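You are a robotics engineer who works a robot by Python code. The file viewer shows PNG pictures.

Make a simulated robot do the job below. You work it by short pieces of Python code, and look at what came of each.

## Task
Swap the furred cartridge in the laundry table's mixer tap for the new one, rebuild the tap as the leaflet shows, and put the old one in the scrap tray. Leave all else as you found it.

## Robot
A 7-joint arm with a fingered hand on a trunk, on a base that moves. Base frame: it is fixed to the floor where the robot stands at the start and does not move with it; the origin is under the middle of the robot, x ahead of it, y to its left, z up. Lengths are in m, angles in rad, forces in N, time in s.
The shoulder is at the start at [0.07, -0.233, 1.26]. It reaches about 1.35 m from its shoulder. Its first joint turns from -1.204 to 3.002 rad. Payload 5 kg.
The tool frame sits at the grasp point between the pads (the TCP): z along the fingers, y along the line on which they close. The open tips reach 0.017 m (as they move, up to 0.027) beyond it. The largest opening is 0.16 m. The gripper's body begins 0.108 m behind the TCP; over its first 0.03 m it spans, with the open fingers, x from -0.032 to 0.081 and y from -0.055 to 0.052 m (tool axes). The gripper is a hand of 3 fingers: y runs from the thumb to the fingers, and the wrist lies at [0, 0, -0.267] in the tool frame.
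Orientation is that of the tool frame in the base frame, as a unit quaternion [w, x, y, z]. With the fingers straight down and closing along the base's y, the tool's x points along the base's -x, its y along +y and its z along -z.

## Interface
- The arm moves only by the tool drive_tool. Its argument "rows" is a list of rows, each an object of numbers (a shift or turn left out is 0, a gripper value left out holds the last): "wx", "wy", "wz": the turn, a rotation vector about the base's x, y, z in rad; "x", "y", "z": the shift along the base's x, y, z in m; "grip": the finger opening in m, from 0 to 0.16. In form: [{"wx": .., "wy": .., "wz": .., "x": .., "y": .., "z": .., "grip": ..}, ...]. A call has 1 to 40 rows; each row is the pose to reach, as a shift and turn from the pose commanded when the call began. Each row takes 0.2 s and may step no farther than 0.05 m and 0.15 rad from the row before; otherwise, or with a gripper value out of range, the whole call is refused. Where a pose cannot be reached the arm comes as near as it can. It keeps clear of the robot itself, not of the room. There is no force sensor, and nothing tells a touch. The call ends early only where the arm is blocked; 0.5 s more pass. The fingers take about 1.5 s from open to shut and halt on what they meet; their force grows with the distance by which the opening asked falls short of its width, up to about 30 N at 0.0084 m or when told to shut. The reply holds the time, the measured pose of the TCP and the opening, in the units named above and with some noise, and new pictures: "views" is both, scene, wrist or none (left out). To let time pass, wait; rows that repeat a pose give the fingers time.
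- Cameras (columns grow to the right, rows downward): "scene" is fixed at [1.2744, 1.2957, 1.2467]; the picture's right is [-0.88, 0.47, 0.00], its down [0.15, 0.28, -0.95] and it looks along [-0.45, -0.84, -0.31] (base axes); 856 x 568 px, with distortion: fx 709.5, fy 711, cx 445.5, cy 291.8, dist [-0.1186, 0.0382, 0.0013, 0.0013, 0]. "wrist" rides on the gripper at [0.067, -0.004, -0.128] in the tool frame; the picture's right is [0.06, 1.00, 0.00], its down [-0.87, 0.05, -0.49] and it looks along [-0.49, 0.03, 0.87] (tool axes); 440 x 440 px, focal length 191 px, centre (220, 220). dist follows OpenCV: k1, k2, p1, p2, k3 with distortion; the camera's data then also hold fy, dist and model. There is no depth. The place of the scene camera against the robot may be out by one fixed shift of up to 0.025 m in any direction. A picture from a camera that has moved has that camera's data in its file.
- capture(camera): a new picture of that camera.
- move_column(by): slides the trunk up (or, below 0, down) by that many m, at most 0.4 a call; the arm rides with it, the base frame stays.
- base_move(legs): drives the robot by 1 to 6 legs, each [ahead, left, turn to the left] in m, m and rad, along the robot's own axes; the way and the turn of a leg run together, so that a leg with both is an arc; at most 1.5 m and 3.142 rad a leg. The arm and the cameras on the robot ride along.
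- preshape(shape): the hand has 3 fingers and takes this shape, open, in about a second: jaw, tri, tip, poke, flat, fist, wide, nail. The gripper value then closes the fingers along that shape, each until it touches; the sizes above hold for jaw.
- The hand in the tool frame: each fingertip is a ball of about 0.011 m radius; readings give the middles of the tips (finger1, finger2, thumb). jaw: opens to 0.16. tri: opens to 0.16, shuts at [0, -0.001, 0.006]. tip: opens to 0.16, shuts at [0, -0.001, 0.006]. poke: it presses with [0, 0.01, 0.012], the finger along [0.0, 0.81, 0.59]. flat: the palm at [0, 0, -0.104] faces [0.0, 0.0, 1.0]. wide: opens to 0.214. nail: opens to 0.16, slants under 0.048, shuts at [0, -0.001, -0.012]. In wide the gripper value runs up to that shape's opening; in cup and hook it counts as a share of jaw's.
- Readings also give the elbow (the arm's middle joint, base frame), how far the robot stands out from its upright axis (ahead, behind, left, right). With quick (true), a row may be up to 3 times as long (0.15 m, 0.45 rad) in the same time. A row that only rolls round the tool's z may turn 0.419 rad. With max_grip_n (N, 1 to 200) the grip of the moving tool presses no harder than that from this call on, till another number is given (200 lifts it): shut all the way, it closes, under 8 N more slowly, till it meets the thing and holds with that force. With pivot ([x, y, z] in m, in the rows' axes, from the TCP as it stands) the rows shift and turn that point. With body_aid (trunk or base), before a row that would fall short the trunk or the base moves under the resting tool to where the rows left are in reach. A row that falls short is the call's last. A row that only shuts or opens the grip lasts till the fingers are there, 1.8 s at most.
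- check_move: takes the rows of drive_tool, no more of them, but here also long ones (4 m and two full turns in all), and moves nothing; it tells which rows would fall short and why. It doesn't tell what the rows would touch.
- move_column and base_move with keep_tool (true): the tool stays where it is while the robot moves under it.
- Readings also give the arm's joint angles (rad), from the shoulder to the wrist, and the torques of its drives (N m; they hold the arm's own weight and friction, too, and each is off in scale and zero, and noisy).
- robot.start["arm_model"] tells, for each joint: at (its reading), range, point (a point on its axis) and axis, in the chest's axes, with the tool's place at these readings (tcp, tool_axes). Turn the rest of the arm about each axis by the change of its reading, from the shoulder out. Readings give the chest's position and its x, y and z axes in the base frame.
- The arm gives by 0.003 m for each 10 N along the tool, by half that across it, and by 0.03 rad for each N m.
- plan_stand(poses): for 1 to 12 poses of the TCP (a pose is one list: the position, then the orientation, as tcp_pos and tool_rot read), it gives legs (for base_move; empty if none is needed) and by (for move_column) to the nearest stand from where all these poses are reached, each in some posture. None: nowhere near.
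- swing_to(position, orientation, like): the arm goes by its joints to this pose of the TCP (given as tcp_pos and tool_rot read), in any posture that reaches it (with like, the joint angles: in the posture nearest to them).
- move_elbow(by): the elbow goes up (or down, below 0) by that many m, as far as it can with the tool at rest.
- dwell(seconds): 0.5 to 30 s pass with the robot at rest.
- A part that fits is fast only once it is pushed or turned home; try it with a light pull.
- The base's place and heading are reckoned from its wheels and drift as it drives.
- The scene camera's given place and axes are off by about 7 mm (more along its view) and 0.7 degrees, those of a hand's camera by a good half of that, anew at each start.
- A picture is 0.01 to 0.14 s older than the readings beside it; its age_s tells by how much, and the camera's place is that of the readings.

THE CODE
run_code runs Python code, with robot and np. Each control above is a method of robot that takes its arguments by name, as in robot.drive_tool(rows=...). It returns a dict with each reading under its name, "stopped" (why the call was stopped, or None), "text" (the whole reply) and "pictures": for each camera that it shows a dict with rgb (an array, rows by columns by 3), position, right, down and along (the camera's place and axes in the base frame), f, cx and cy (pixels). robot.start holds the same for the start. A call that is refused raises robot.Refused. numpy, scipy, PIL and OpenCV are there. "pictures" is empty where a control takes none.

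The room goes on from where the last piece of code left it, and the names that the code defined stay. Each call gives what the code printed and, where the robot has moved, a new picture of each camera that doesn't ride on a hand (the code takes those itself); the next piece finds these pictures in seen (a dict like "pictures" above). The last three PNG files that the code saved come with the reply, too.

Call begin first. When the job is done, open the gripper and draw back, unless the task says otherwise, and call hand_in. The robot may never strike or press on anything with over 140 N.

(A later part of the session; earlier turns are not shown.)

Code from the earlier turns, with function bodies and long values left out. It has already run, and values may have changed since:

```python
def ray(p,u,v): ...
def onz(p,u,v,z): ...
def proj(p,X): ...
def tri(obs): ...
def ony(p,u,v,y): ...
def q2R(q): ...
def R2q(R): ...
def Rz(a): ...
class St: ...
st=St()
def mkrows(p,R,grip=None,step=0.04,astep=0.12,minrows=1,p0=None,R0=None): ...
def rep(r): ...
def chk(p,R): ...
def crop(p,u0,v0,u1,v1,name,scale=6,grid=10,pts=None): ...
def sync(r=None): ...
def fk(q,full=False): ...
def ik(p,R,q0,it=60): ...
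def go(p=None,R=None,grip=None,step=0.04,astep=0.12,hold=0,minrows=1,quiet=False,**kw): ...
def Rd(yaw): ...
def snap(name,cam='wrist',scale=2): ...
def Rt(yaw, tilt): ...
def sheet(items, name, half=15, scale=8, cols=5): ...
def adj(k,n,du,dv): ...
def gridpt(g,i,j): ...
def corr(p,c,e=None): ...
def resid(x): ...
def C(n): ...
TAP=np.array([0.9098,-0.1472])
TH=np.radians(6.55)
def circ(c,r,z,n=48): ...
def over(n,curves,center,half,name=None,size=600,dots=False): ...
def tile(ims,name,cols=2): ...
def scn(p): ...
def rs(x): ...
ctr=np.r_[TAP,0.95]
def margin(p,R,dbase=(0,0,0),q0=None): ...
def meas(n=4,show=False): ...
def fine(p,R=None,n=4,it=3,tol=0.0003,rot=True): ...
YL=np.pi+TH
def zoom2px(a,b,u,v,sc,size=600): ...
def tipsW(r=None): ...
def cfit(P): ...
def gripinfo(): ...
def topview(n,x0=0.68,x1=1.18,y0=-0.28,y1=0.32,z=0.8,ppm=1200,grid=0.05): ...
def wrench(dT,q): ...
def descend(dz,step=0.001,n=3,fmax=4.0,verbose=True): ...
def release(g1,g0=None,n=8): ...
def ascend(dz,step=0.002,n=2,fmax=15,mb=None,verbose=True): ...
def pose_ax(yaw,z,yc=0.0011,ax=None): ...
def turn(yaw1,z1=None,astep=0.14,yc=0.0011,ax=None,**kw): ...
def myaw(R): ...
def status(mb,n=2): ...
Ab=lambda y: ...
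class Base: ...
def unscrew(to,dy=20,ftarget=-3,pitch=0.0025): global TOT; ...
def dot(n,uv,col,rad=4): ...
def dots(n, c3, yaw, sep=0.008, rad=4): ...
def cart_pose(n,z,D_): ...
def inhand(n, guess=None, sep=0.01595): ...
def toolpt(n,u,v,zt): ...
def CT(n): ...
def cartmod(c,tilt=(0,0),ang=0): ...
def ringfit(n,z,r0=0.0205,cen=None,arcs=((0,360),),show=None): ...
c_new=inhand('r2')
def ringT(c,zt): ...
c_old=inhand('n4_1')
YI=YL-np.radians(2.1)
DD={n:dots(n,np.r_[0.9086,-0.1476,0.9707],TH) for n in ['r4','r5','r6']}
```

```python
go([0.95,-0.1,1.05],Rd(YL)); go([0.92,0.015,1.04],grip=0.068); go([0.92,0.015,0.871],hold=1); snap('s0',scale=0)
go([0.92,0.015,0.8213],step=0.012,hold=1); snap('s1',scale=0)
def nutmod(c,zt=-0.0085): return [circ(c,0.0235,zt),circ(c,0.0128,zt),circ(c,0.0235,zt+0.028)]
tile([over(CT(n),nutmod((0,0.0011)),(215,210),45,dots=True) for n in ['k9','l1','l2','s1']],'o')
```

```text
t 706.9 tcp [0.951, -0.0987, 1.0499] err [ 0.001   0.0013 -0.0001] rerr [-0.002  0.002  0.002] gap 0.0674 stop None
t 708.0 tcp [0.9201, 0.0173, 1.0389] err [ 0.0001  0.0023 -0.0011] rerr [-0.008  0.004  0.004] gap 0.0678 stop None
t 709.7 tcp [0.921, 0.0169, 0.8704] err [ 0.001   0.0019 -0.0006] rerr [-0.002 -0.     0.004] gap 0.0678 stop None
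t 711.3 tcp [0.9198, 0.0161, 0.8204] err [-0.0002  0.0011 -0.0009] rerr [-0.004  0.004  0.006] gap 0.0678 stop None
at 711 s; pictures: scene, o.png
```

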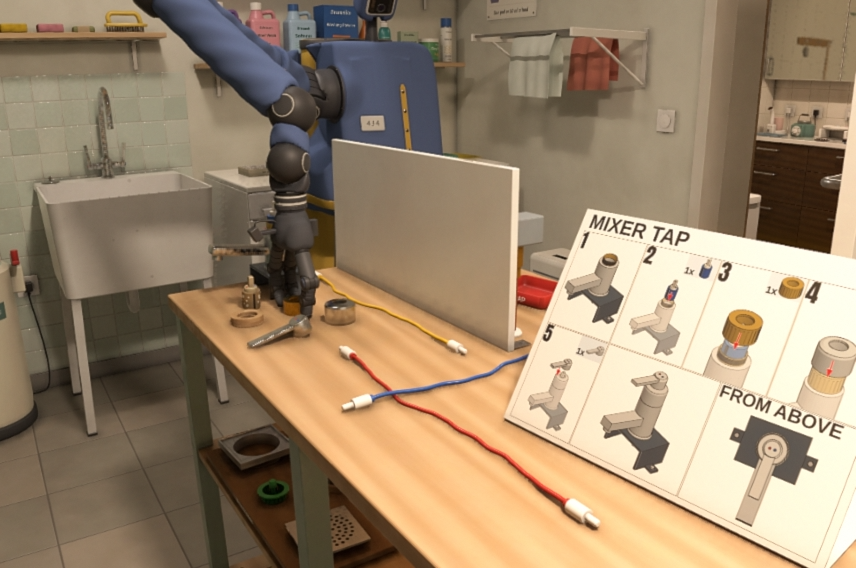

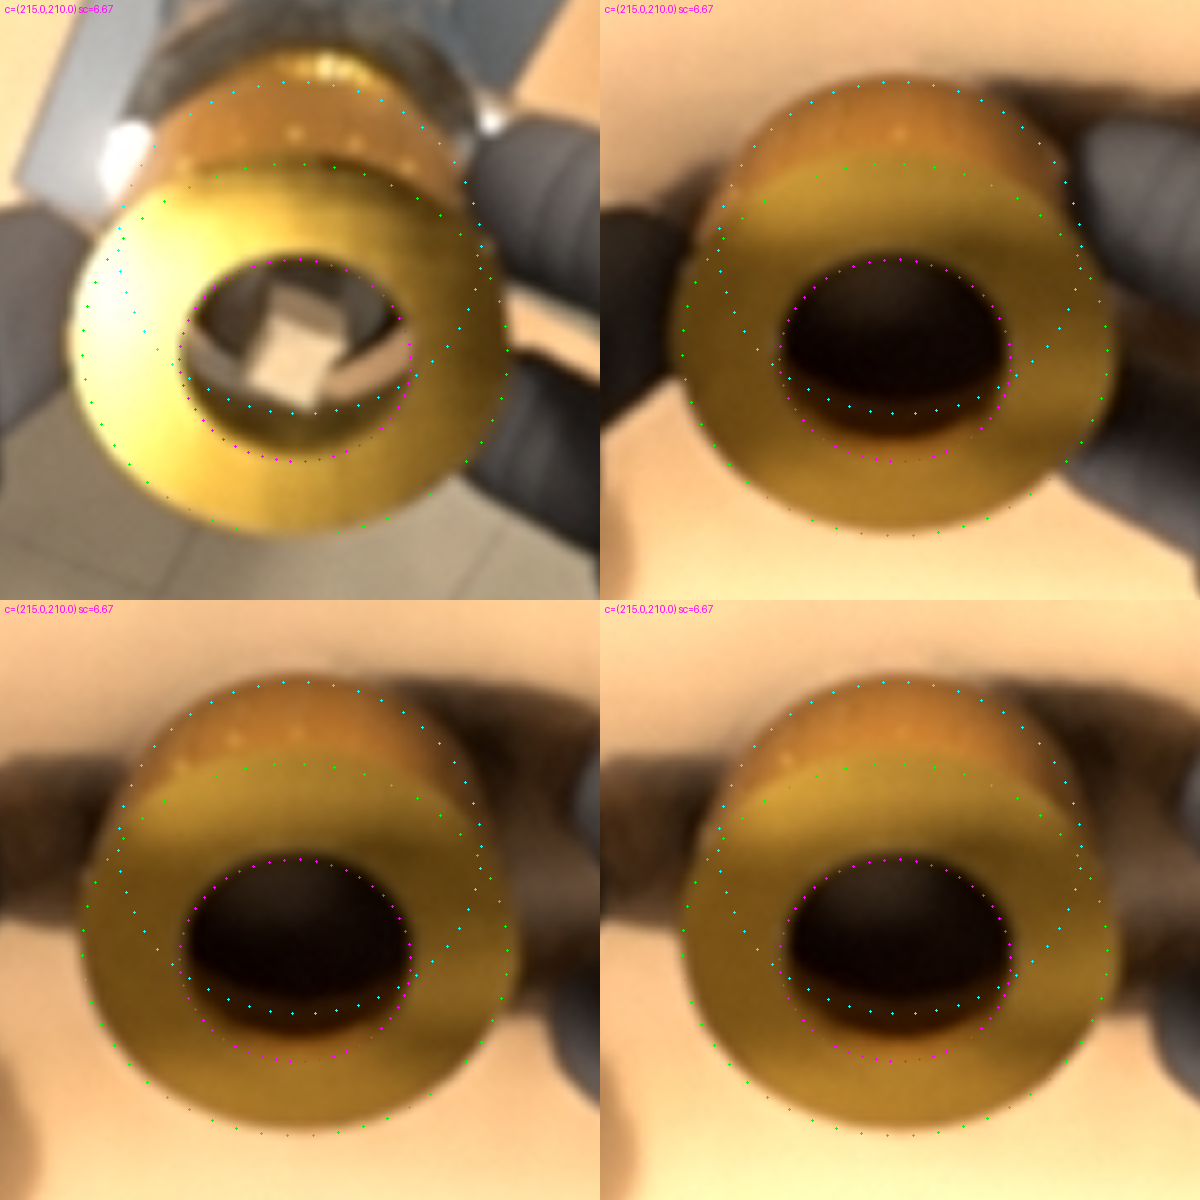

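```python
go(grip=0.0,max_grip_n=6,hold=5,quiet=True); go(grip=0.0,max_grip_n=15,hold=2); gripinfo()
go(st.p+[0,0,0.03],step=0.008); snap('s2',scale=0); go([0.92,0.015,1.05]); go(*pose_ax(YL,1.05)); st.yaw=YL
turn(np.radians(306)); go(*pose_ax(st.yaw,1.02),step=0.01); turn(np.radians(300)); snap('s3',scale=0); snap('ss3','scene',0)
go(*pose_ax(st.yaw,1.0003),step=0.006,hold=1); snap('s4',scale=0); snap('ss4','scene',0)
tile([over(CT(n),nutmod((0,0.0011)),(215,205),45,dots=True) for n in ['k10','s4']]+[over('ks9',[],ctr+[0,0,0.015],22),over('ss4',[],ctr+[0,0,0.015],22)],'o')
```

```text
t 714.1 tcp [0.9198, 0.0163, 0.8201] err [-0.0002  0.0013 -0.0012] rerr [-0.002  0.004  0.006] gap 0.0406 stop None
tips [[0.0158, 0.0308, 0.0058], [-0.015, 0.031, 0.0059], [0.0002, -0.0308, 0.0046]] gap 0.0406 centre tool [0.0002 0.002 ] r 0.0218 world [0.9202 0.0144] z [0.8143 0.8143 0.8154]
t 715.7 tcp [0.9198, 0.0169, 0.851] err [-0.0002  0.0019 -0.0003] rerr [-0.002  0.002  0.004] gap 0.0402 stop None
t 717.2 tcp [0.9201, 0.0176, 1.05] err [0.0001 0.0026 0.    ] rerr [-0.     0.004  0.004] gap 0.0406 stop None
t 718.6 tcp [0.9083, -0.147, 1.049] err [ 0.0001  0.0006 -0.001 ] rerr [0.002 0.002 0.002] gap 0.0405 stop None
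t 723.3 tcp [0.9072, -0.1487, 1.0183] err [-0.0002  0.0006 -0.0017] rerr [-0.004  0.    -0.003] gap 0.0403 stop None
t 725.2 tcp [0.9077, -0.1492, 0.999] err [ 0.0004  0.     -0.0013] rerr [-0.003 -0.001 -0.   ] gap 0.0403 stop None
at 725 s; pictures: scene, o.png
```

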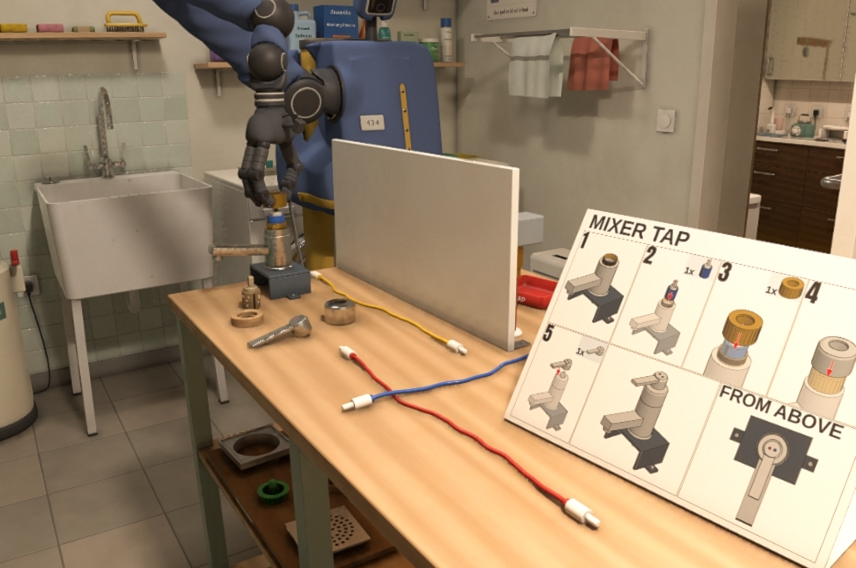

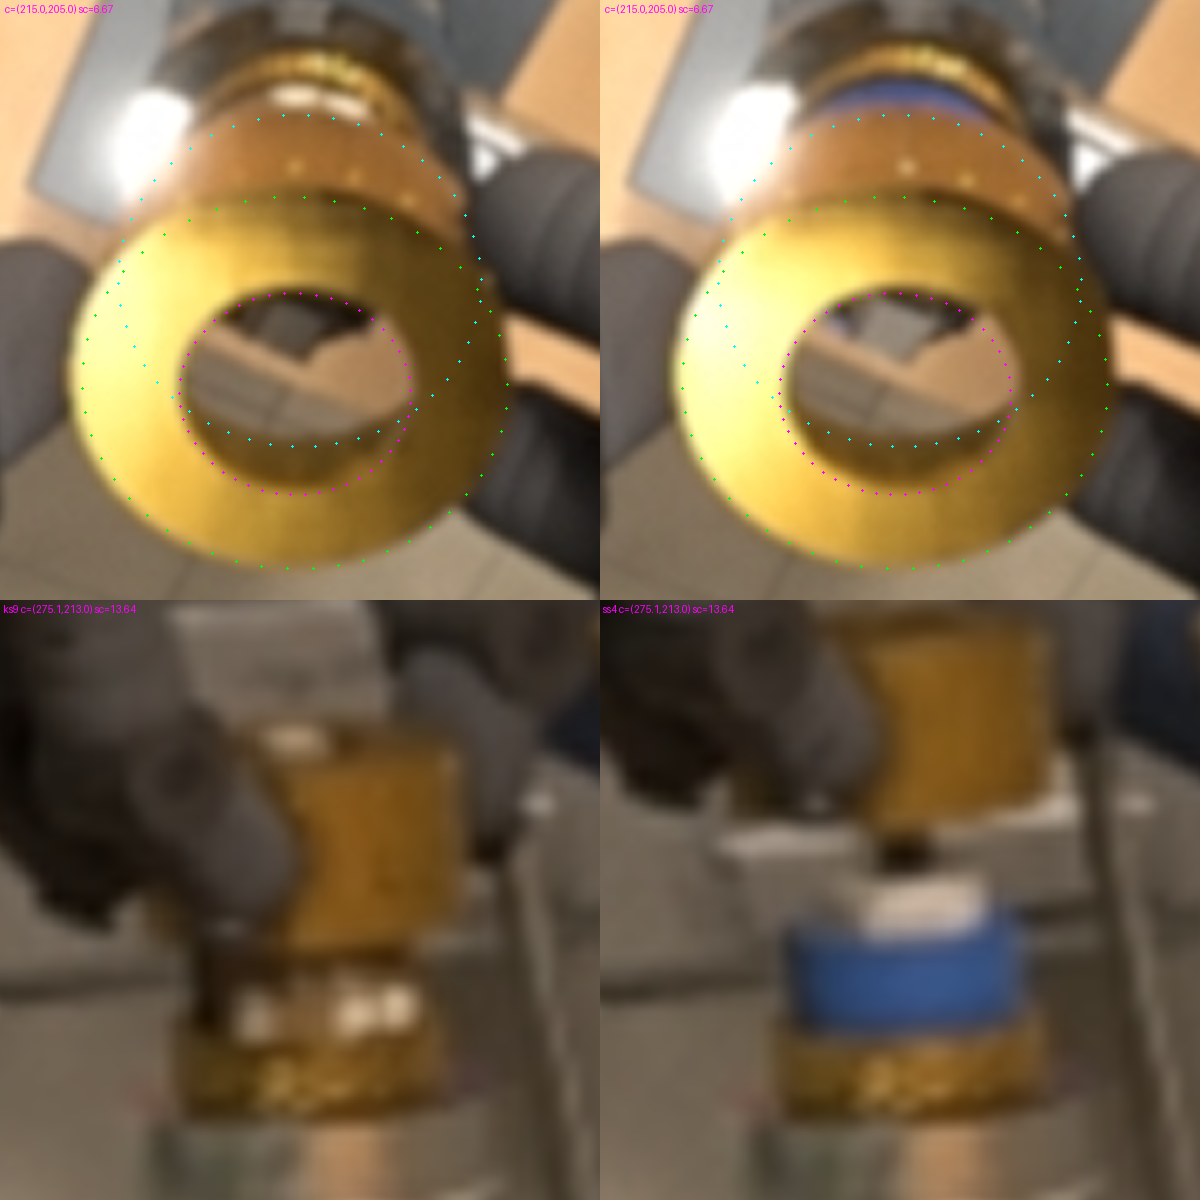

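```python
go(*pose_ax(st.yaw,0.9823),step=0.004,hold=1); snap('s5',scale=0)
print(descend(0.024,fmax=3.5,n=2)); snap('s6',scale=0); snap('ss6','scene',0)
tile([over(CT(n),[],(215,205),45,dots=True) for n in ['k8','s6']]+[over('ks8',[],ctr+[0,0,0.005],22),over('ss6',[],ctr+[0,0,0.005],22)],'o')
```

```text
t 726.7 tcp [0.9082, -0.1473, 0.9821] err [ 0.0009  0.002  -0.0002] rerr [-0.003 -0.001 -0.   ] gap 0.0403 stop None
zc 0.9803 zm 0.9795 dxy [0.0015 0.001 ] F [-0.  -0.  -0.2] T7 0.02 gap 0.0403
zc 0.9793 zm 0.9795 dxy [0.0015 0.001 ] F [-0.   0.3  0.2] T7 -0.00 gap 0.0403
zc 0.9783 zm 0.9772 dxy [0.0004 0.0015] F [-0.3  0.2 -0.2] T7 -0.01 gap 0.0403
zc 0.9773 zm 0.9761 dxy [-0.0001  0.0011] F [ 0.2 -0.1  0.4] T7 -0.01 gap 0.0403
zc 0.9763 zm 0.9755 dxy [0.0008 0.0008] F [-0.2  0.2  0.2] T7 0.03 gap 0.0403
zc 0.9753 zm 0.9758 dxy [0.0007 0.001 ] F [-0.1  0.  -0.1] T7 0.07 gap 0.0401
zc 0.9743 zm 0.9735 dxy [-0.0012  0.0017] F [0.2 0.3 0.2] T7 -0.02 gap 0.0402
zc 0.9733 zm 0.9719 dxy [-0.0002  0.0018] F [0.  0.1 0.5] T7 0.04 gap 0.0402
zc 0.9723 zm 0.9711 dxy [0.0002 0.0013] F [-0.1  0.1  0.6] T7 0.02 gap 0.0402
zc 0.9713 zm 0.9714 dxy [-0.0003  0.0015] F [-0.1  0.4 -0. ] T7 -0.05 gap 0.0402
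zc 0.9703 zm 0.9712 dxy [0.0007 0.0027] F [ 0.1  0.6 -0.2] T7 -0.00 gap 0.0402
zc 0.9693 zm 0.9693 dxy [0.0008 0.0026] F [ 0.1  0.3 -0.1] T7 0.01 gap 0.0402
zc 0.9683 zm 0.9692 dxy [0.0009 0.0026] F [ 0.   0.4 -0. ] T7 0.01 gap 0.0402
zc 0.9673 zm 0.9669 dxy [-0.0001  0.0003] F [ 0.1  0.2 -0.1] T7 -0.03 gap 0.0402
zc 0.9663 zm 0.9662 dxy [0.0004 0.0006] F [ 0.1  0.1 -0.8] T7 0.03 gap 0.0402
zc 0.9653 zm 0.9634 dxy [0.0015 0.0005] F [-0.7 -1.2  0.7] T7 -0.00 gap 0.0401
zc 0.9643 zm 0.9637 dxy [0.0021 0.0006] F [-1.5 -2.2  0.2] T7 0.01 gap 0.0401
zc 0.9633 zm 0.9617 dxy [0.001 0.001] F [-0.1 -3.3 -1.4] T7 -0.03 gap 0.0399
zc 0.9623 zm 0.9614 dxy [0.0009 0.0008] F [ 1.1 -2.5  1.7] T7 0.02 gap 0.0399
zc 0.9613 zm 0.9614 dxy [0.0009 0.0008] F [ 1.2 -2.8  2.1] T7 0.03 gap 0.0399
zc 0.9603 zm 0.9620 dxy [0.0012 0.001 ] F [ 1.5 -3.2  4.8] T7 0.01 gap 0.0399
True
at 760 s; pictures: scene, o.png
```

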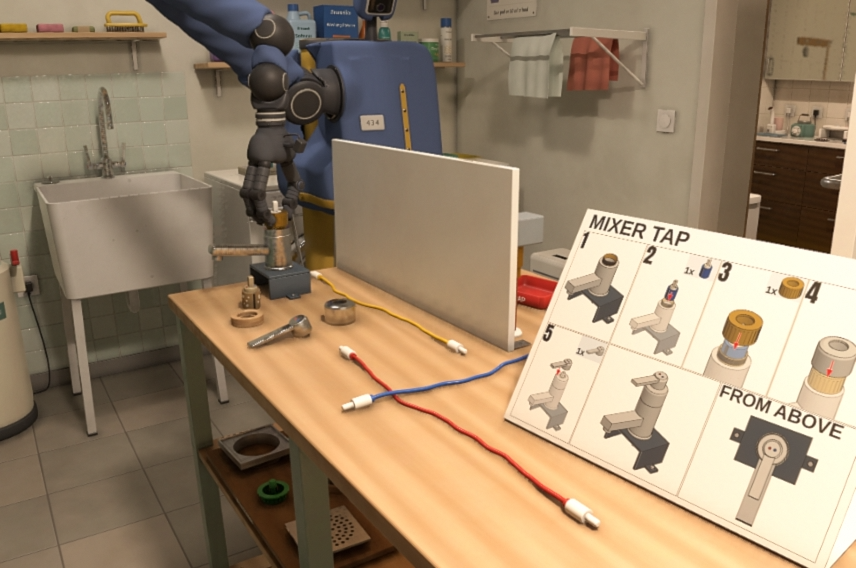

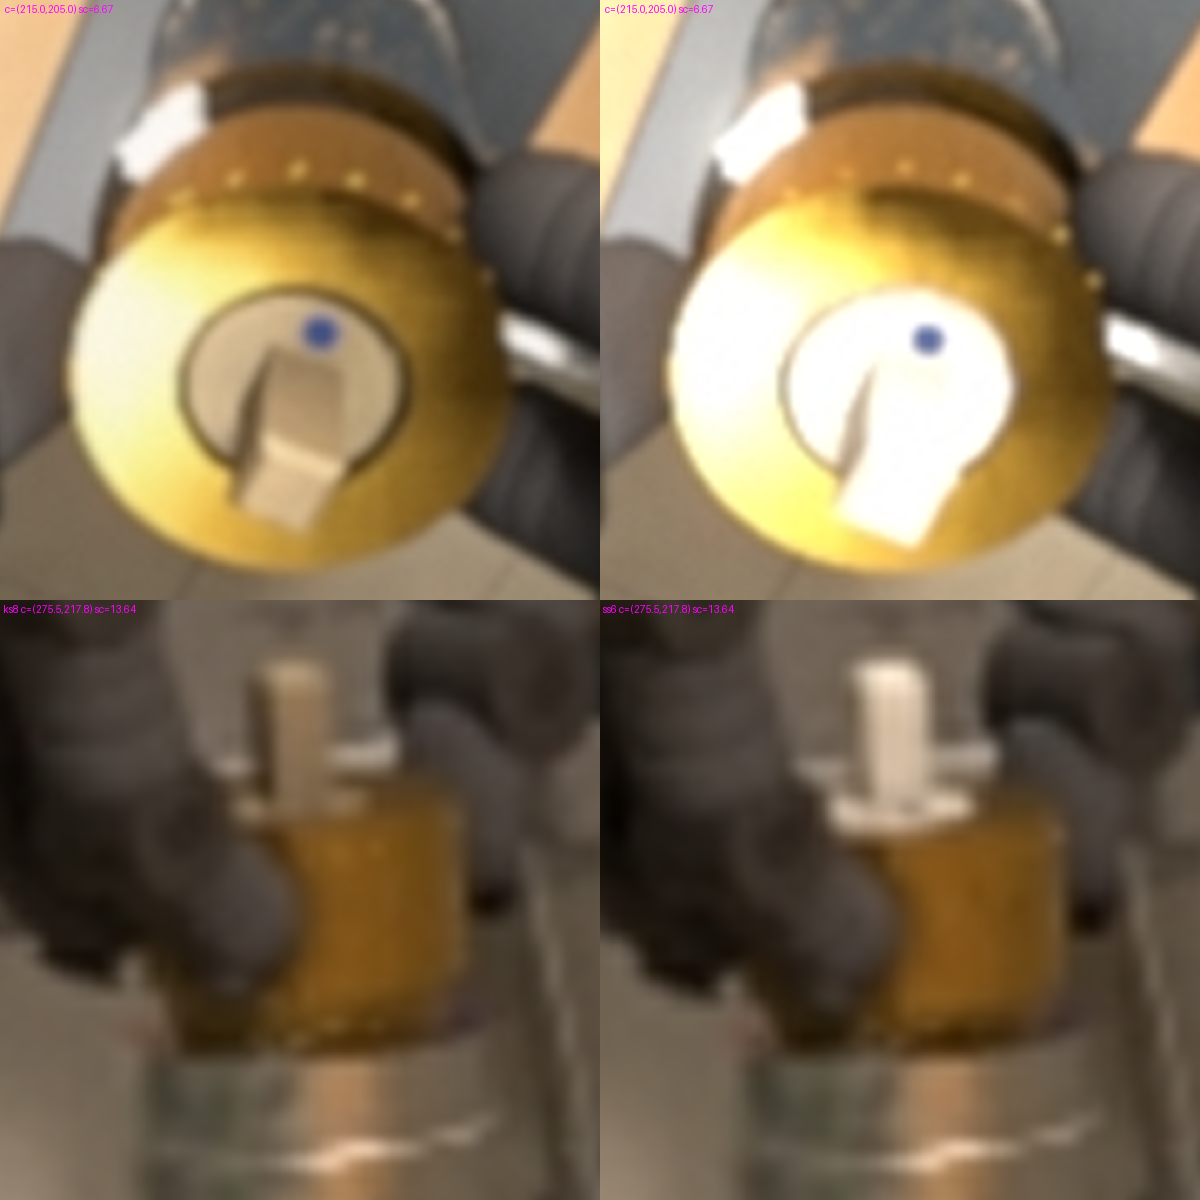

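```python
mb=Base(); TIN=0
def screw(to,dy=20,ftarget=2.5,pitch=0.0015,tmax=0.25):
    global TIN
    dz=0
    while st.yaw>np.radians(to)+1e-6:
        turn(st.yaw-np.radians(dy),st.p[2]+dz-pitch*dy/360); TIN+=dy; print(TIN,end=' '); m=status(mb,3)
        dz=float(np.clip((m.F[2]-ftarget)*0.0003*0.5,-0.0007,0.0007))
        if np.linalg.norm(m.F)>20 or abs(m.T[6]+0.37)>tmax: print('guard'); return True
    return False
screw(20)
z0=st.p[2]
for k in range(5):
    turn(st.yaw,st.p[2]+0.001); m=status(mb,3)
    if m.F[2]<-6: break
turn(st.yaw,z0+0.001)
```

```text
20 yaw 280.0 lag 0.02 zc 0.9602 zm 0.9619 dxy [0.001  0.0012] F [ 1.1 -3.9  3.5] T7 -0.39 gap 0.0399 j7 -2.33
40 yaw 260.0 lag -0.45 zc 0.9603 zm 0.9596 dxy [-0.0007 -0.0002] F [ 0.4 -3.1  2.6] T7 -0.38 gap 0.0404 j7 -1.98
60 yaw 240.0 lag -0.00 zc 0.9602 zm 0.9616 dxy [-0.0005  0.0015] F [-1.4 -1.8  2.3] T7 -0.36 gap 0.0408 j7 -1.63
80 yaw 220.0 lag -0.24 zc 0.9601 zm 0.9616 dxy [-0.0003  0.0016] F [-1.9  0.1  1.5] T7 -0.35 gap 0.0408 j7 -1.29
100 yaw 200.0 lag -0.39 zc 0.9599 zm 0.9605 dxy [-0.     0.002] F [-0.6 -0.5  3.2] T7 -0.31 gap 0.0408 j7 -0.95
120 yaw 180.0 lag -0.23 zc 0.9599 zm 0.9594 dxy [0.0003 0.0025] F [1.  3.  0.6] T7 -0.35 gap 0.0406 j7 -0.60
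140 yaw 160.0 lag -0.19 zc 0.9595 zm 0.9599 dxy [0.0006 0.002 ] F [0.5 2.4 3.2] T7 -0.32 gap 0.0409 j7 -0.26
160 yaw 140.0 lag 0.13 zc 0.9595 zm 0.9604 dxy [-0.     0.002] F [1.3 2.  3.9] T7 -0.35 gap 0.0409 j7 0.09
180 yaw 120.0 lag -0.16 zc 0.9597 zm 0.9604 dxy [0.     0.0018] F [2.8 1.5 2.7] T7 -0.40 gap 0.0408 j7 0.44
200 yaw 100.0 lag 0.02 zc 0.9596 zm 0.9608 dxy [0.0005 0.0006] F [ 3.6 -0.1  3.8] T7 -0.38 gap 0.0408 j7 0.79
220 yaw 80.0 lag 0.23 zc 0.9597 zm 0.9601 dxy [0.0013 0.0016] F [3.  0.7 2. ] T7 -0.32 gap 0.0408 j7 1.14
240 yaw 60.0 lag 0.10 zc 0.9596 zm 0.9600 dxy [0.0014 0.0015] F [ 2.6 -1.2  2.4] T7 -0.34 gap 0.0408 j7 1.48
260 yaw 40.0 lag -0.35 zc 0.9595 zm 0.9599 dxy [0.0012 0.0001] F [ 0.6 -1.6  3. ] T7 -0.33 gap 0.0408 j7 1.83
280 yaw 20.0 lag -0.15 zc 0.9595 zm 0.9599 dxy [ 0.0011 -0.0001] F [ 1.8 -3.2  1.8] T7 -0.35 gap 0.0408 j7 2.19
yaw 20.0 lag -0.15 zc 0.9605 zm 0.9600 dxy [ 0.001  -0.0001] F [ 2.1 -2.4 -0.3] T7 -0.37 gap 0.0408 j7 2.19
yaw 20.0 lag -0.15 zc 0.9615 zm 0.9602 dxy [ 0.0011 -0.0001] F [ 1.8 -1.9 -3.6] T7 -0.34 gap 0.0408 j7 2.19
yaw 20.0 lag -0.15 zc 0.9625 zm 0.9602 dxy [ 0.0011 -0.0001] F [ 2.  -2.2 -2.5] T7 -0.33 gap 0.0410 j7 2.19
yaw 20.0 lag -0.15 zc 0.9635 zm 0.9610 dxy [0.0015 0.0014] F [ 1.8 -2.  -5.7] T7 -0.34 gap 0.0412 j7 2.19
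yaw 20.0 lag -0.28 zc 0.9645 zm 0.9614 dxy [0.0015 0.0015] F [ 1.5 -2.1 -9.7] T7 -0.41 gap 0.0411 j7 2.19
at 803 s; pictures: scene
```

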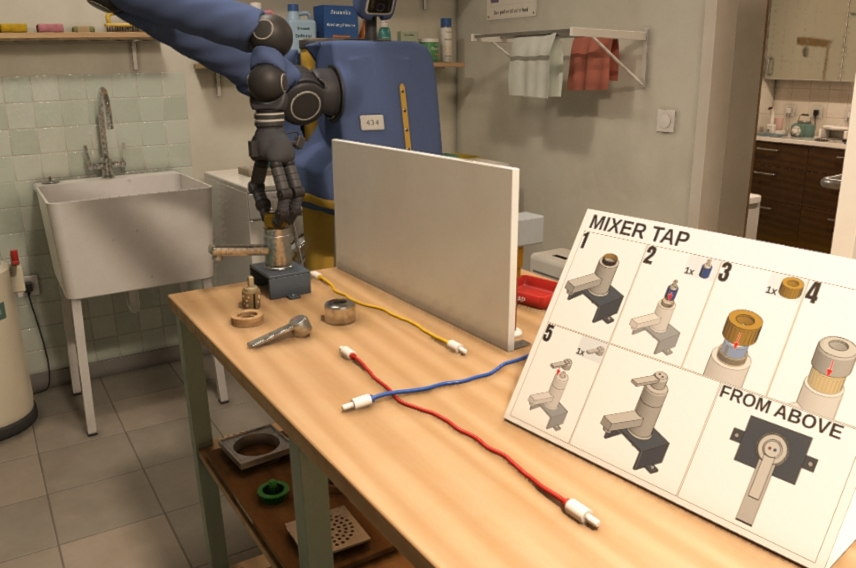

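```python
def restroke(z,force=15):
    go(grip=0.065,hold=2,quiet=True); turn(np.radians(300),z); go(grip=0.0,max_grip_n=force,hold=4,quiet=True); gripinfo()
restroke(0.9600); g_=screw(20,ftarget=1.5)
if not g_:
    restroke(0.9590); g_=screw(20,ftarget=1.5)
snap('t1',scale=0); snap('ts1','scene',0)
tile([over(CT(n),[],(215,205),45,dots=True) for n in ['k2','t1']],'o')
```

```text
tips [[0.0144, 0.0299, 0.0062], [-0.0147, 0.0309, 0.0059], [0.0002, -0.0314, 0.0046]] gap 0.0401 centre tool [-0.0012  0.0012] r 0.0216 world [ 0.9099 -0.1479] z [0.953  0.9533 0.9546]
300 yaw 280.0 lag -0.39 zc 0.9599 zm 0.9593 dxy [0.0013 0.0017] F [-0.8  2.8 -0.6] T7 -0.36 gap 0.0394 j7 -2.32
320 yaw 260.0 lag -0.18 zc 0.9595 zm 0.9592 dxy [0.0008 0.0025] F [1.3 2.4 1.7] T7 -0.34 gap 0.0391 j7 -1.97
340 yaw 240.0 lag -0.10 zc 0.9595 zm 0.9593 dxy [0.0009 0.0027] F [ 2.7  2.2 -0.5] T7 -0.31 gap 0.0389 j7 -1.62
360 yaw 220.0 lag 0.01 zc 0.9591 zm 0.9582 dxy [0.0005 0.0017] F [4.1 1.2 2.3] T7 -0.37 gap 0.0388 j7 -1.28
380 yaw 200.0 lag -0.04 zc 0.9591 zm 0.9590 dxy [0.0013 0.0012] F [4.5 0.9 1.5] T7 -0.32 gap 0.0388 j7 -0.94
400 yaw 180.0 lag 0.23 zc 0.9590 zm 0.9587 dxy [0.0009 0.0015] F [4.1 1.4 1.3] T7 -0.29 gap 0.0388 j7 -0.59
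420 yaw 160.0 lag -0.08 zc 0.9589 zm 0.9587 dxy [0.0009 0.0013] F [5.3 0.6 0.8] T7 -0.34 gap 0.0389 j7 -0.25
440 yaw 140.0 lag 0.24 zc 0.9587 zm 0.9587 dxy [0.0008 0.0011] F [ 4.1 -1.1  3. ] T7 -0.30 gap 0.0388 j7 0.11
460 yaw 120.0 lag 0.16 zc 0.9589 zm 0.9587 dxy [0.0007 0.0009] F [ 1.7 -2.2  2.3] T7 -0.29 gap 0.0388 j7 0.45
480 yaw 100.0 lag 0.18 zc 0.9589 zm 0.9589 dxy [0.001  0.0002] F [ 2.4 -3.1  2.2] T7 -0.33 gap 0.0388 j7 0.80
500 yaw 80.0 lag 0.23 zc 0.9589 zm 0.9588 dxy [0.0008 0.0001] F [ 1.6 -2.9  1.6] T7 -0.33 gap 0.0388 j7 1.15
520 yaw 60.0 lag 0.15 zc 0.9589 zm 0.9580 dxy [0.0003 0.0001] F [ 1.2 -3.   2.4] T7 -0.32 gap 0.0388 j7 1.50
540 yaw 40.0 lag -0.35 zc 0.9589 zm 0.9579 dxy [0.0001 0.0003] F [ 0.5 -2.5  2.3] T7 -0.38 gap 0.0385 j7 1.84
560 yaw 20.0 lag -0.15 zc 0.9590 zm 0.9584 dxy [0.0007 0.001 ] F [ 1.5 -3.   1.2] T7 -0.36 gap 0.0385 j7 2.19
tips [[0.0152, 0.03, 0.0065], [-0.0146, 0.0308, 0.0063], [0.0003, -0.0321, 0.0057]] gap 0.0398 centre tool [-0.0005  0.0009] r 0.0220 world [ 0.9089 -0.1488] z [0.9515 0.9518 0.9526]
580 yaw 280.0 lag -0.14 zc 0.9589 zm 0.9573 dxy [0.0003 0.0008] F [-3.5 -0.3 -0.8] T7 -0.41 gap 0.0398 j7 -2.31
600 yaw 260.0 lag 0.23 zc 0.9585 zm 0.9571 dxy [-0.0002  0.0017] F [-2.7 -0.1 -0.9] T7 -0.38 gap 0.0399 j7 -1.97
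620 yaw 240.0 lag -0.00 zc 0.9580 zm 0.9570 dxy [-0.0004  0.0017] F [ 2.4  1.9 -1.1] T7 -0.35 gap 0.0401 j7 -1.62
640 yaw 220.0 lag 0.23 zc 0.9576 zm 0.9563 dxy [0.0001 0.002 ] F [2.8 1.8 1.5] T7 -0.30 gap 0.0399 j7 -1.27
660 yaw 200.0 lag 0.19 zc 0.9575 zm 0.9557 dxy [0.0017 0.0011] F [3.1 2.  0.8] T7 -0.28 gap 0.0397 j7 -0.93
680 yaw 180.0 lag 0.23 zc 0.9573 zm 0.9567 dxy [0.0006 0.001 ] F [4.1 1.5 1.3] T7 -0.32 gap 0.0397 j7 -0.59
700 yaw 160.0 lag 0.28 zc 0.9572 zm 0.9575 dxy [0.0009 0.0025] F [ 3.4 -1.1  1.6] T7 -0.32 gap 0.0398 j7 -0.24
720 yaw 140.0 lag 0.24 zc 0.9571 zm 0.9574 dxy [0.0009 0.0024] F [ 4.5 -2.8  2.3] T7 -0.33 gap 0.0395 j7 0.11
740 yaw 120.0 lag 0.00 zc 0.9571 zm 0.9570 dxy [0.0002 0.0007] F [ 5.3 -3.6  2.2] T7 -0.35 gap 0.0396 j7 0.45
760 yaw 100.0 lag 0.02 zc 0.9572 zm 0.9570 dxy [0.0002 0.0005] F [ 2.3 -3.4  1.9] T7 -0.29 gap 0.0396 j7 0.80
780 yaw 80.0 lag -0.27 zc 0.9571 zm 0.9571 dxy [0.001  0.0002] F [ 0.7 -2.6  2.1] T7 -0.40 gap 0.0396 j7 1.14
800 yaw 60.0 lag 0.16 zc 0.9572 zm 0.9570 dxy [0.0008 0.0001] F [ 2.  -3.1  0.2] T7 -0.34 gap 0.0399 j7 1.50
820 yaw 40.0 lag -0.35 zc 0.9569 zm 0.9569 dxy [0.0011 0.    ] F [ 0.7 -2.7  1.9] T7 -0.40 gap 0.0402 j7 1.84
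840 yaw 20.0 lag -0.04 zc 0.9568 zm 0.9558 dxy [0.0003 0.0008] F [ 2.1 -3.  -1.1] T7 -0.38 gap 0.0402 j7 2.19
at 895 s; pictures: scene, o.png
```

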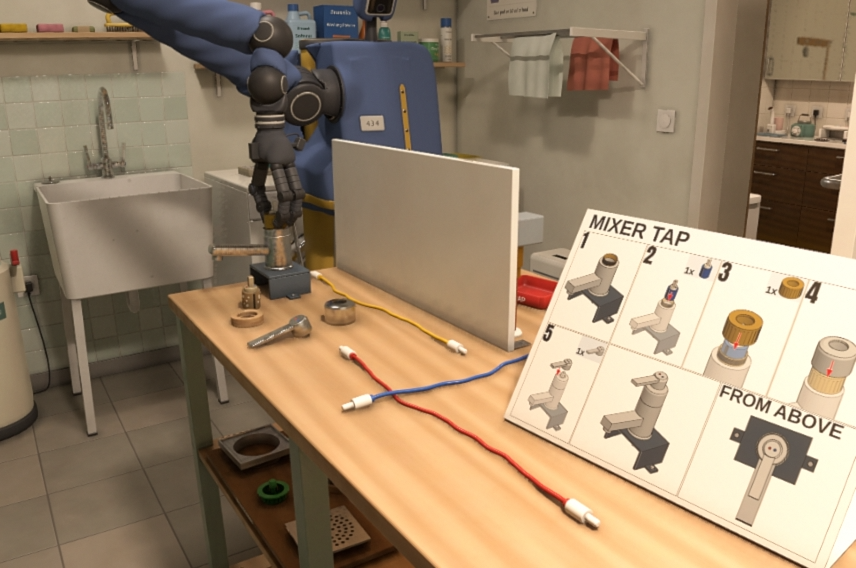

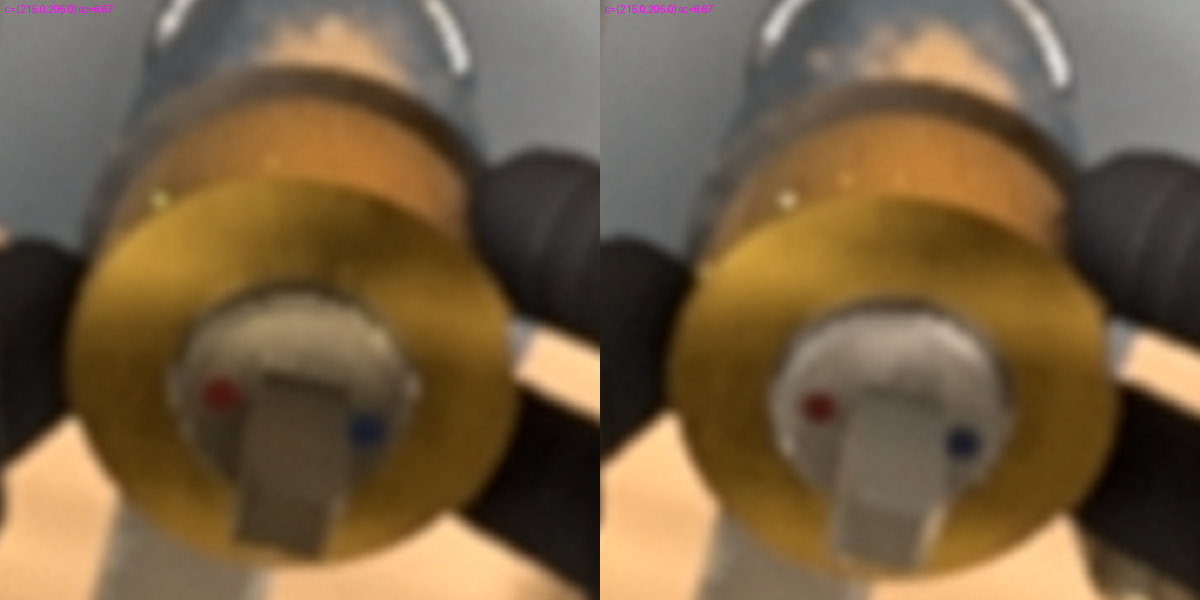

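```python
restroke(0.9575,22); g_=screw(140,ftarget=1.5,tmax=0.2)
if not g_: g_=screw(0,dy=5,ftarget=1.5,tmax=0.2)
snap('t2',scale=0)
```

```text
tips [[0.015, 0.0292, 0.006], [-0.0145, 0.0299, 0.0057], [-0.0006, -0.0311, 0.0051]] gap 0.0386 centre tool [-0.0004  0.001 ] r 0.0211 world [ 0.9086 -0.1479] z [0.9505 0.9509 0.9515]
860 yaw 280.0 lag -0.23 zc 0.9574 zm 0.9565 dxy [0.0003 0.0014] F [-3.8  0.1 -1.7] T7 -0.33 gap 0.0386 j7 -2.31
880 yaw 260.0 lag 0.14 zc 0.9569 zm 0.9560 dxy [-0.      0.0006] F [-3.4 -1.  -0.7] T7 -0.34 gap 0.0386 j7 -1.96
900 yaw 240.0 lag -0.26 zc 0.9564 zm 0.9557 dxy [0.0001 0.0008] F [-2.   0.   0.9] T7 -0.41 gap 0.0386 j7 -1.63
920 yaw 220.0 lag 0.01 zc 0.9563 zm 0.9552 dxy [-0.001   0.0019] F [ 2.1 -1.7  2.3] T7 -0.29 gap 0.0385 j7 -1.27
940 yaw 200.0 lag -0.15 zc 0.9563 zm 0.9551 dxy [-0.0009  0.0018] F [ 4.5  1.2 -0.2] T7 -0.33 gap 0.0389 j7 -0.93
960 yaw 180.0 lag 0.12 zc 0.9559 zm 0.9546 dxy [0.001  0.0016] F [3.8 1.6 1.4] T7 -0.36 gap 0.0385 j7 -0.59
980 yaw 160.0 lag -0.19 zc 0.9559 zm 0.9545 dxy [0.0011 0.0014] F [4.8 0.9 1.3] T7 -0.34 gap 0.0386 j7 -0.24
1000 yaw 140.0 lag 0.13 zc 0.9557 zm 0.9568 dxy [0.0005 0.0009] F [3.2 0.9 1.9] T7 -0.41 gap 0.0386 j7 0.11
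1005 yaw 135.0 lag 0.03 zc 0.9557 zm 0.9568 dxy [0.0004 0.0009] F [3.5 0.2 1.7] T7 -0.36 gap 0.0386 j7 0.19
1010 yaw 130.0 lag 0.05 zc 0.9557 zm 0.9568 dxy [0.0004 0.0008] F [ 4.2 -0.1  1.9] T7 -0.33 gap 0.0386 j7 0.28
1015 yaw 125.0 lag -0.13 zc 0.9558 zm 0.9568 dxy [0.0004 0.0008] F [ 4.5 -0.4  1.6] T7 -0.32 gap 0.0384 j7 0.36
1020 yaw 120.0 lag -0.25 zc 0.9558 zm 0.9568 dxy [0.0004 0.0009] F [ 2.5 -2.9  1.7] T7 -0.38 gap 0.0384 j7 0.45
1025 yaw 115.0 lag -0.07 zc 0.9558 zm 0.9567 dxy [0.0005 0.0008] F [ 1.  -2.8  1.9] T7 -0.32 gap 0.0384 j7 0.54
1030 yaw 110.0 lag -0.20 zc 0.9558 zm 0.9541 dxy [0.0012 0.0013] F [ 3.5 -0.6  0.9] T7 -0.31 gap 0.0384 j7 0.62
1035 yaw 105.0 lag -0.11 zc 0.9557 zm 0.9541 dxy [0.0011 0.0012] F [ 4.  -0.8  1.7] T7 -0.30 gap 0.0384 j7 0.71
1040 yaw 100.0 lag -0.23 zc 0.9557 zm 0.9542 dxy [0.001  0.0012] F [ 3.7 -0.8 -0.2] T7 -0.37 gap 0.0384 j7 0.80
1045 yaw 95.0 lag -0.03 zc 0.9554 zm 0.9539 dxy [0.0009 0.0013] F [ 2.2 -3.1  2. ] T7 -0.31 gap 0.0389 j7 0.88
1050 yaw 90.0 lag -0.16 zc 0.9555 zm 0.9540 dxy [0.0009 0.0012] F [ 1.5 -2.4  0.1] T7 -0.33 gap 0.0389 j7 0.97
1055 yaw 85.0 lag -0.30 zc 0.9552 zm 0.9537 dxy [0.0008 0.0013] F [ 1.6 -2.7  2.5] T7 -0.33 gap 0.0390 j7 1.05
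1060 yaw 80.0 lag -0.02 zc 0.9554 zm 0.9543 dxy [ 0.0022 -0.0009] F [-1.4 -1.8  1.5] T7 -0.34 gap 0.0390 j7 1.15
1065 yaw 75.0 lag -0.21 zc 0.9553 zm 0.9544 dxy [ 0.0021 -0.0008] F [ 0.5 -2.9 -0.5] T7 -0.31 gap 0.0390 j7 1.23
1070 yaw 70.0 lag -0.21 zc 0.9550 zm 0.9544 dxy [ 0.0023 -0.0009] F [ 0.4 -2.8  1.6] T7 -0.40 gap 0.0388 j7 1.32
1075 yaw 65.0 lag -0.25 zc 0.9550 zm 0.9544 dxy [ 0.0022 -0.0008] F [ 1.4 -3.4  1.7] T7 -0.31 gap 0.0390 j7 1.40
1080 yaw 60.0 lag -0.26 zc 0.9550 zm 0.9544 dxy [ 0.0021 -0.0008] F [ 1.7 -4.1  2.1] T7 -0.34 gap 0.0390 j7 1.49
1085 yaw 55.0 lag -0.03 zc 0.9551 zm 0.9544 dxy [ 0.002  -0.0008] F [ 2.2 -4.2  1.6] T7 -0.36 gap 0.0391 j7 1.58
1090 yaw 50.0 lag -0.41 zc 0.9551 zm 0.9544 dxy [ 0.002  -0.0007] F [ 2.3 -4.1  1.1] T7 -0.32 gap 0.0391 j7 1.66
1095 yaw 45.0 lag -0.43 zc 0.9550 zm 0.9550 dxy [0.     0.0003] F [ 2.  -3.8  1.6] T7 -0.24 gap 0.0391 j7 1.75
1100 yaw 40.0 lag -0.24 zc 0.9550 zm 0.9549 dxy [-0.      0.0002] F [ 1.8 -3.9  1.2] T7 -0.25 gap 0.0391 j7 1.84
1105 yaw 35.0 lag -0.38 zc 0.9550 zm 0.9549 dxy [-0.      0.0002] F [ 1.9 -3.2  1.3] T7 -0.28 gap 0.0391 j7 1.92
1110 yaw 30.0 lag -0.60 zc 0.9549 zm 0.9549 dxy [-0.0001  0.0003] F [ 1.8 -3.3  0.8] T7 -0.16 gap 0.0391 j7 2.00
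guard
at 971 s; pictures: scene
```

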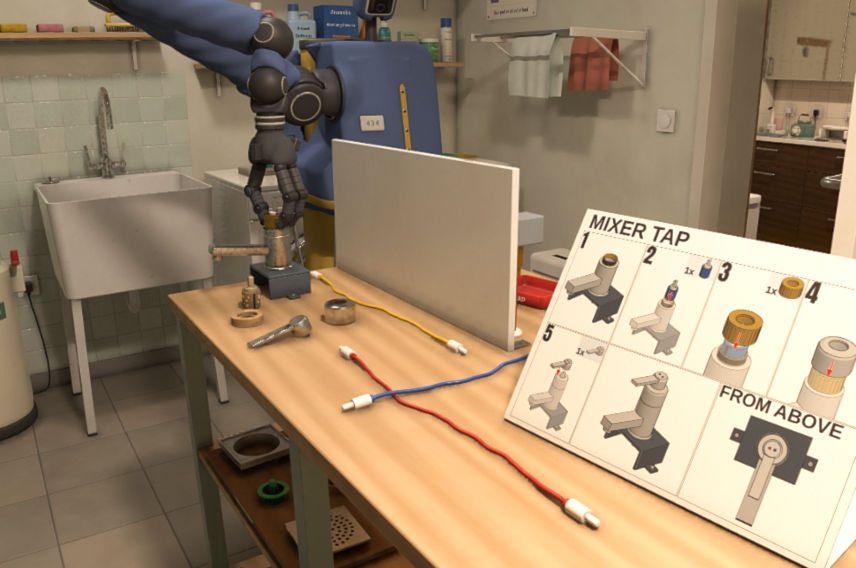

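```python
for k in range(10):
    turn(st.yaw-np.radians(2)); TIN+=2; print(TIN,end=' '); m=status(mb,6)
    if m.T[6]+0.37>0.42: break
snap('t3',scale=0); snap('ts3','scene',0)
tile([over(CT(n),[],(215,205),45,dots=True) for n in ['t2','t3']],'o')
```

```text
1112 yaw 28.0 lag -0.49 zc 0.9549 zm 0.9549 dxy [-0.      0.0003] F [ 1.9 -4.   1.1] T7 -0.18 gap 0.0390 j7 2.05
1114 yaw 26.0 lag -0.71 zc 0.9549 zm 0.9549 dxy [-0.0001  0.0003] F [ 2.4 -3.5  0.2] T7 -0.15 gap 0.0391 j7 2.08
1116 yaw 24.0 lag -0.49 zc 0.9549 zm 0.9549 dxy [-0.      0.0003] F [ 2.6 -3.4  1. ] T7 -0.13 gap 0.0391 j7 2.11
1118 yaw 22.0 lag -0.64 zc 0.9549 zm 0.9549 dxy [0.0002 0.0002] F [-2.4 -1.5  0.8] T7 -0.13 gap 0.0391 j7 2.14
1120 yaw 20.0 lag -0.62 zc 0.9549 zm 0.9549 dxy [0.     0.0002] F [ 0.5 -2.7  1.3] T7 -0.12 gap 0.0391 j7 2.18
1122 yaw 18.0 lag -0.53 zc 0.9549 zm 0.9549 dxy [0.0002 0.0001] F [-1.9 -1.4  1.1] T7 -0.09 gap 0.0391 j7 2.21
1124 yaw 16.0 lag -0.55 zc 0.9549 zm 0.9548 dxy [0.0002 0.0001] F [-1.8 -1.7  1.3] T7 -0.11 gap 0.0391 j7 2.25
1126 yaw 14.0 lag -0.59 zc 0.9549 zm 0.9538 dxy [-0.0004  0.0004] F [-2.5 -1.2  1. ] T7 -0.10 gap 0.0387 j7 2.28
1128 yaw 12.0 lag -0.74 zc 0.9549 zm 0.9538 dxy [-0.0005  0.0005] F [ 0.6 -2.4  1.1] T7 -0.06 gap 0.0387 j7 2.32
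1130 yaw 10.0 lag -0.78 zc 0.9549 zm 0.9538 dxy [-0.0004  0.0004] F [-2.1 -1.2  1.3] T7 -0.04 gap 0.0387 j7 2.35
at 1006 s; pictures: scene, o.png
```

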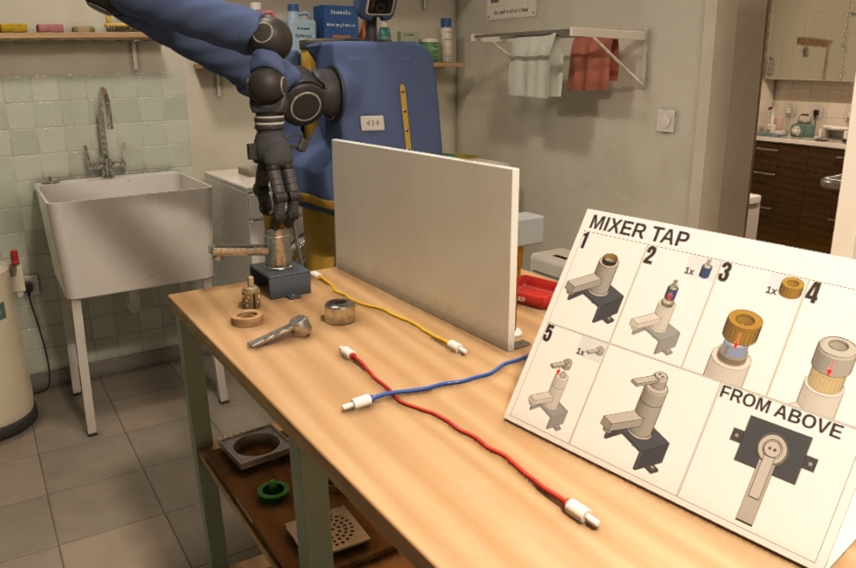

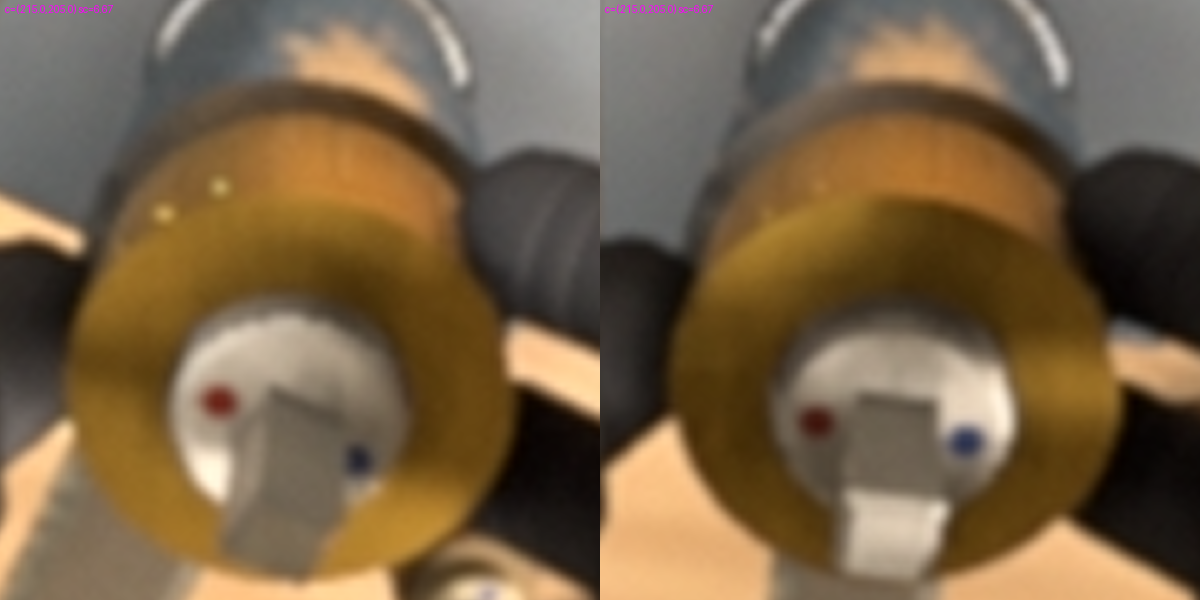

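```python
for k in range(10):
    turn(st.yaw-np.radians(3)); TIN+=3; print(TIN,end=' '); m=status(mb,6)
    if m.T[6]+0.37>0.58: break
snap('t4',scale=0); snap('ts4','scene',0)
tile([over(CT(n),[],(215,205),45,dots=True) for n in ['t3','t4']],'o')
```

```text
1133 yaw 7.0 lag -0.62 zc 0.9549 zm 0.9538 dxy [-0.0005  0.0003] F [-1.6 -1.3  0.9] T7 0.00 gap 0.0387 j7 2.40
1136 yaw 4.0 lag -0.70 zc 0.9549 zm 0.9538 dxy [-0.0006  0.0004] F [ 1.2 -2.1  1.5] T7 0.01 gap 0.0387 j7 2.46
1139 yaw 1.0 lag -1.06 zc 0.9549 zm 0.9538 dxy [-0.0005  0.0004] F [ 0.6 -2.   1.1] T7 -0.02 gap 0.0387 j7 2.50
1142 yaw -2.0 lag -0.85 zc 0.9549 zm 0.9538 dxy [-0.0006  0.0004] F [ 1.1 -3.3  1.5] T7 0.09 gap 0.0387 j7 2.56
1145 yaw -5.0 lag -0.99 zc 0.9549 zm 0.9546 dxy [-0.0001  0.0018] F [ 1.3 -2.2  1.5] T7 0.11 gap 0.0387 j7 2.61
1148 yaw -8.0 lag -1.23 zc 0.9549 zm 0.9546 dxy [-0.      0.0019] F [ 1.3 -1.8  1.6] T7 0.14 gap 0.0391 j7 2.65
1151 yaw -11.0 lag -1.13 zc 0.9549 zm 0.9546 dxy [-0.0001  0.002 ] F [ 1.3 -1.8  1.2] T7 0.15 gap 0.0391 j7 2.71
1154 yaw -14.0 lag -1.14 zc 0.9549 zm 0.9546 dxy [-0.0001  0.002 ] F [ 1.2 -2.1  1.2] T7 0.16 gap 0.0391 j7 2.76
1157 yaw -17.0 lag -1.13 zc 0.9549 zm 0.9546 dxy [-0.0001  0.002 ] F [ 1.4 -1.7  1. ] T7 0.24 gap 0.0391 j7 2.81
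at 1038 s; pictures: scene, o.png
```

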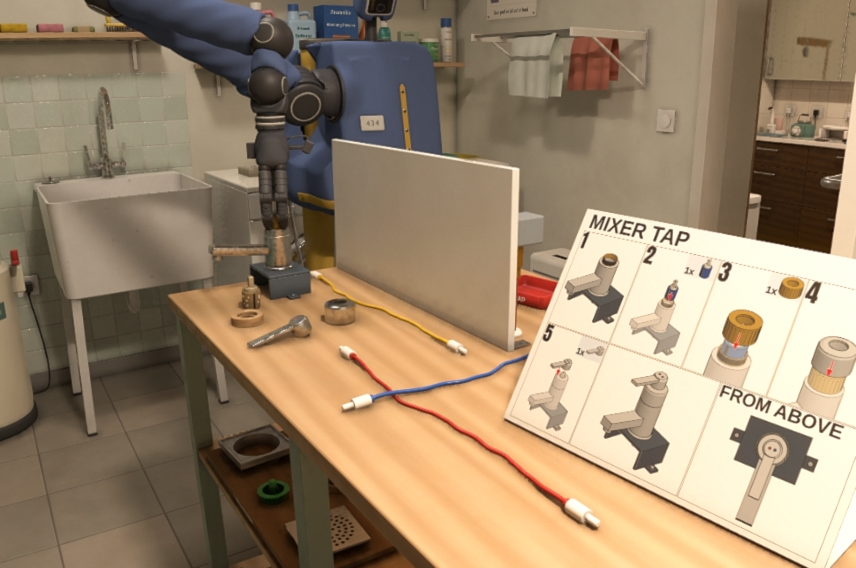

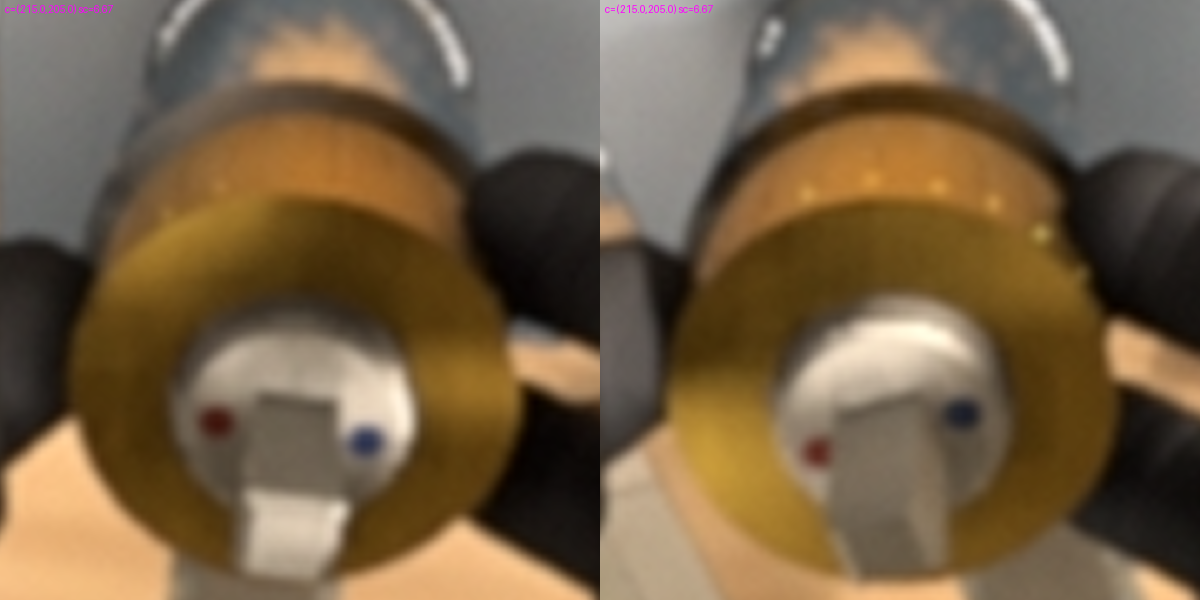

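```python
turn(st.yaw+np.radians(1.0)); go(grip=0.07,hold=2,quiet=True)
go(st.p+[0,0,0.06],step=0.015); turn(YL); go(*pose_ax(YL,1.0),grip=0.08,hold=1); snap('u0',scale=0)
go(*pose_ax(YL,1.05)); go([0.865,0.10,1.05]); snap('us0','scene',0); go([0.865,0.10,0.87],hold=1); snap('u1',scale=0)
go([0.865,0.10,0.8225],step=0.012,hold=1); snap('u2',scale=0)
def capmod(c,zt=-0.017): return [circ(c,0.0275,zt+0.003),circ(c,0.0135,zt),circ(c,0.0275,zt+0.036)]
tile([over('hs7',[],ctr+[0,0,0.01],20),over('us0',[],ctr+[0,0,0.01],20),over('j1',[],(215,195),40),over('u0',[],(215,195),40),over(CT('h3'),capmod((0,0.0011),-0.0205),(215,215),55,dots=True),over(CT('u2'),capmod((0,0.0011),-0.016),(215,215),55,dots=True)],'o')
```

```text
t 1041.4 tcp [0.9085, -0.1485, 1.0147] err [ 0.0005  0.0013 -0.0002] rerr [0. 0. 0.] gap 0.0702 stop None
t 1048.2 tcp [0.9077, -0.1472, 0.9978] err [-0.0005  0.0004 -0.0022] rerr [-0.002  0.004  0.002] gap 0.0786 stop None
t 1049.5 tcp [0.9086, -0.1478, 1.0494] err [ 0.0004 -0.0002 -0.0006] rerr [-0.002  0.004  0.002] gap 0.0787 stop None
t 1051.4 tcp [0.8641, 0.1002, 1.0478] err [-0.0009  0.0002 -0.0022] rerr [-0.006  0.002  0.002] gap 0.0792 stop None
t 1053.6 tcp [0.8654, 0.1018, 0.8689] err [ 0.0004  0.0018 -0.0011] rerr [-0.002  0.004  0.002] gap 0.0792 stop None
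t 1054.9 tcp [0.8656, 0.1021, 0.8207] err [ 0.0006  0.0021 -0.0018] rerr [-0.002  0.004  0.002] gap 0.0792 stop None
at 1055 s; pictures: scene, o.png
```

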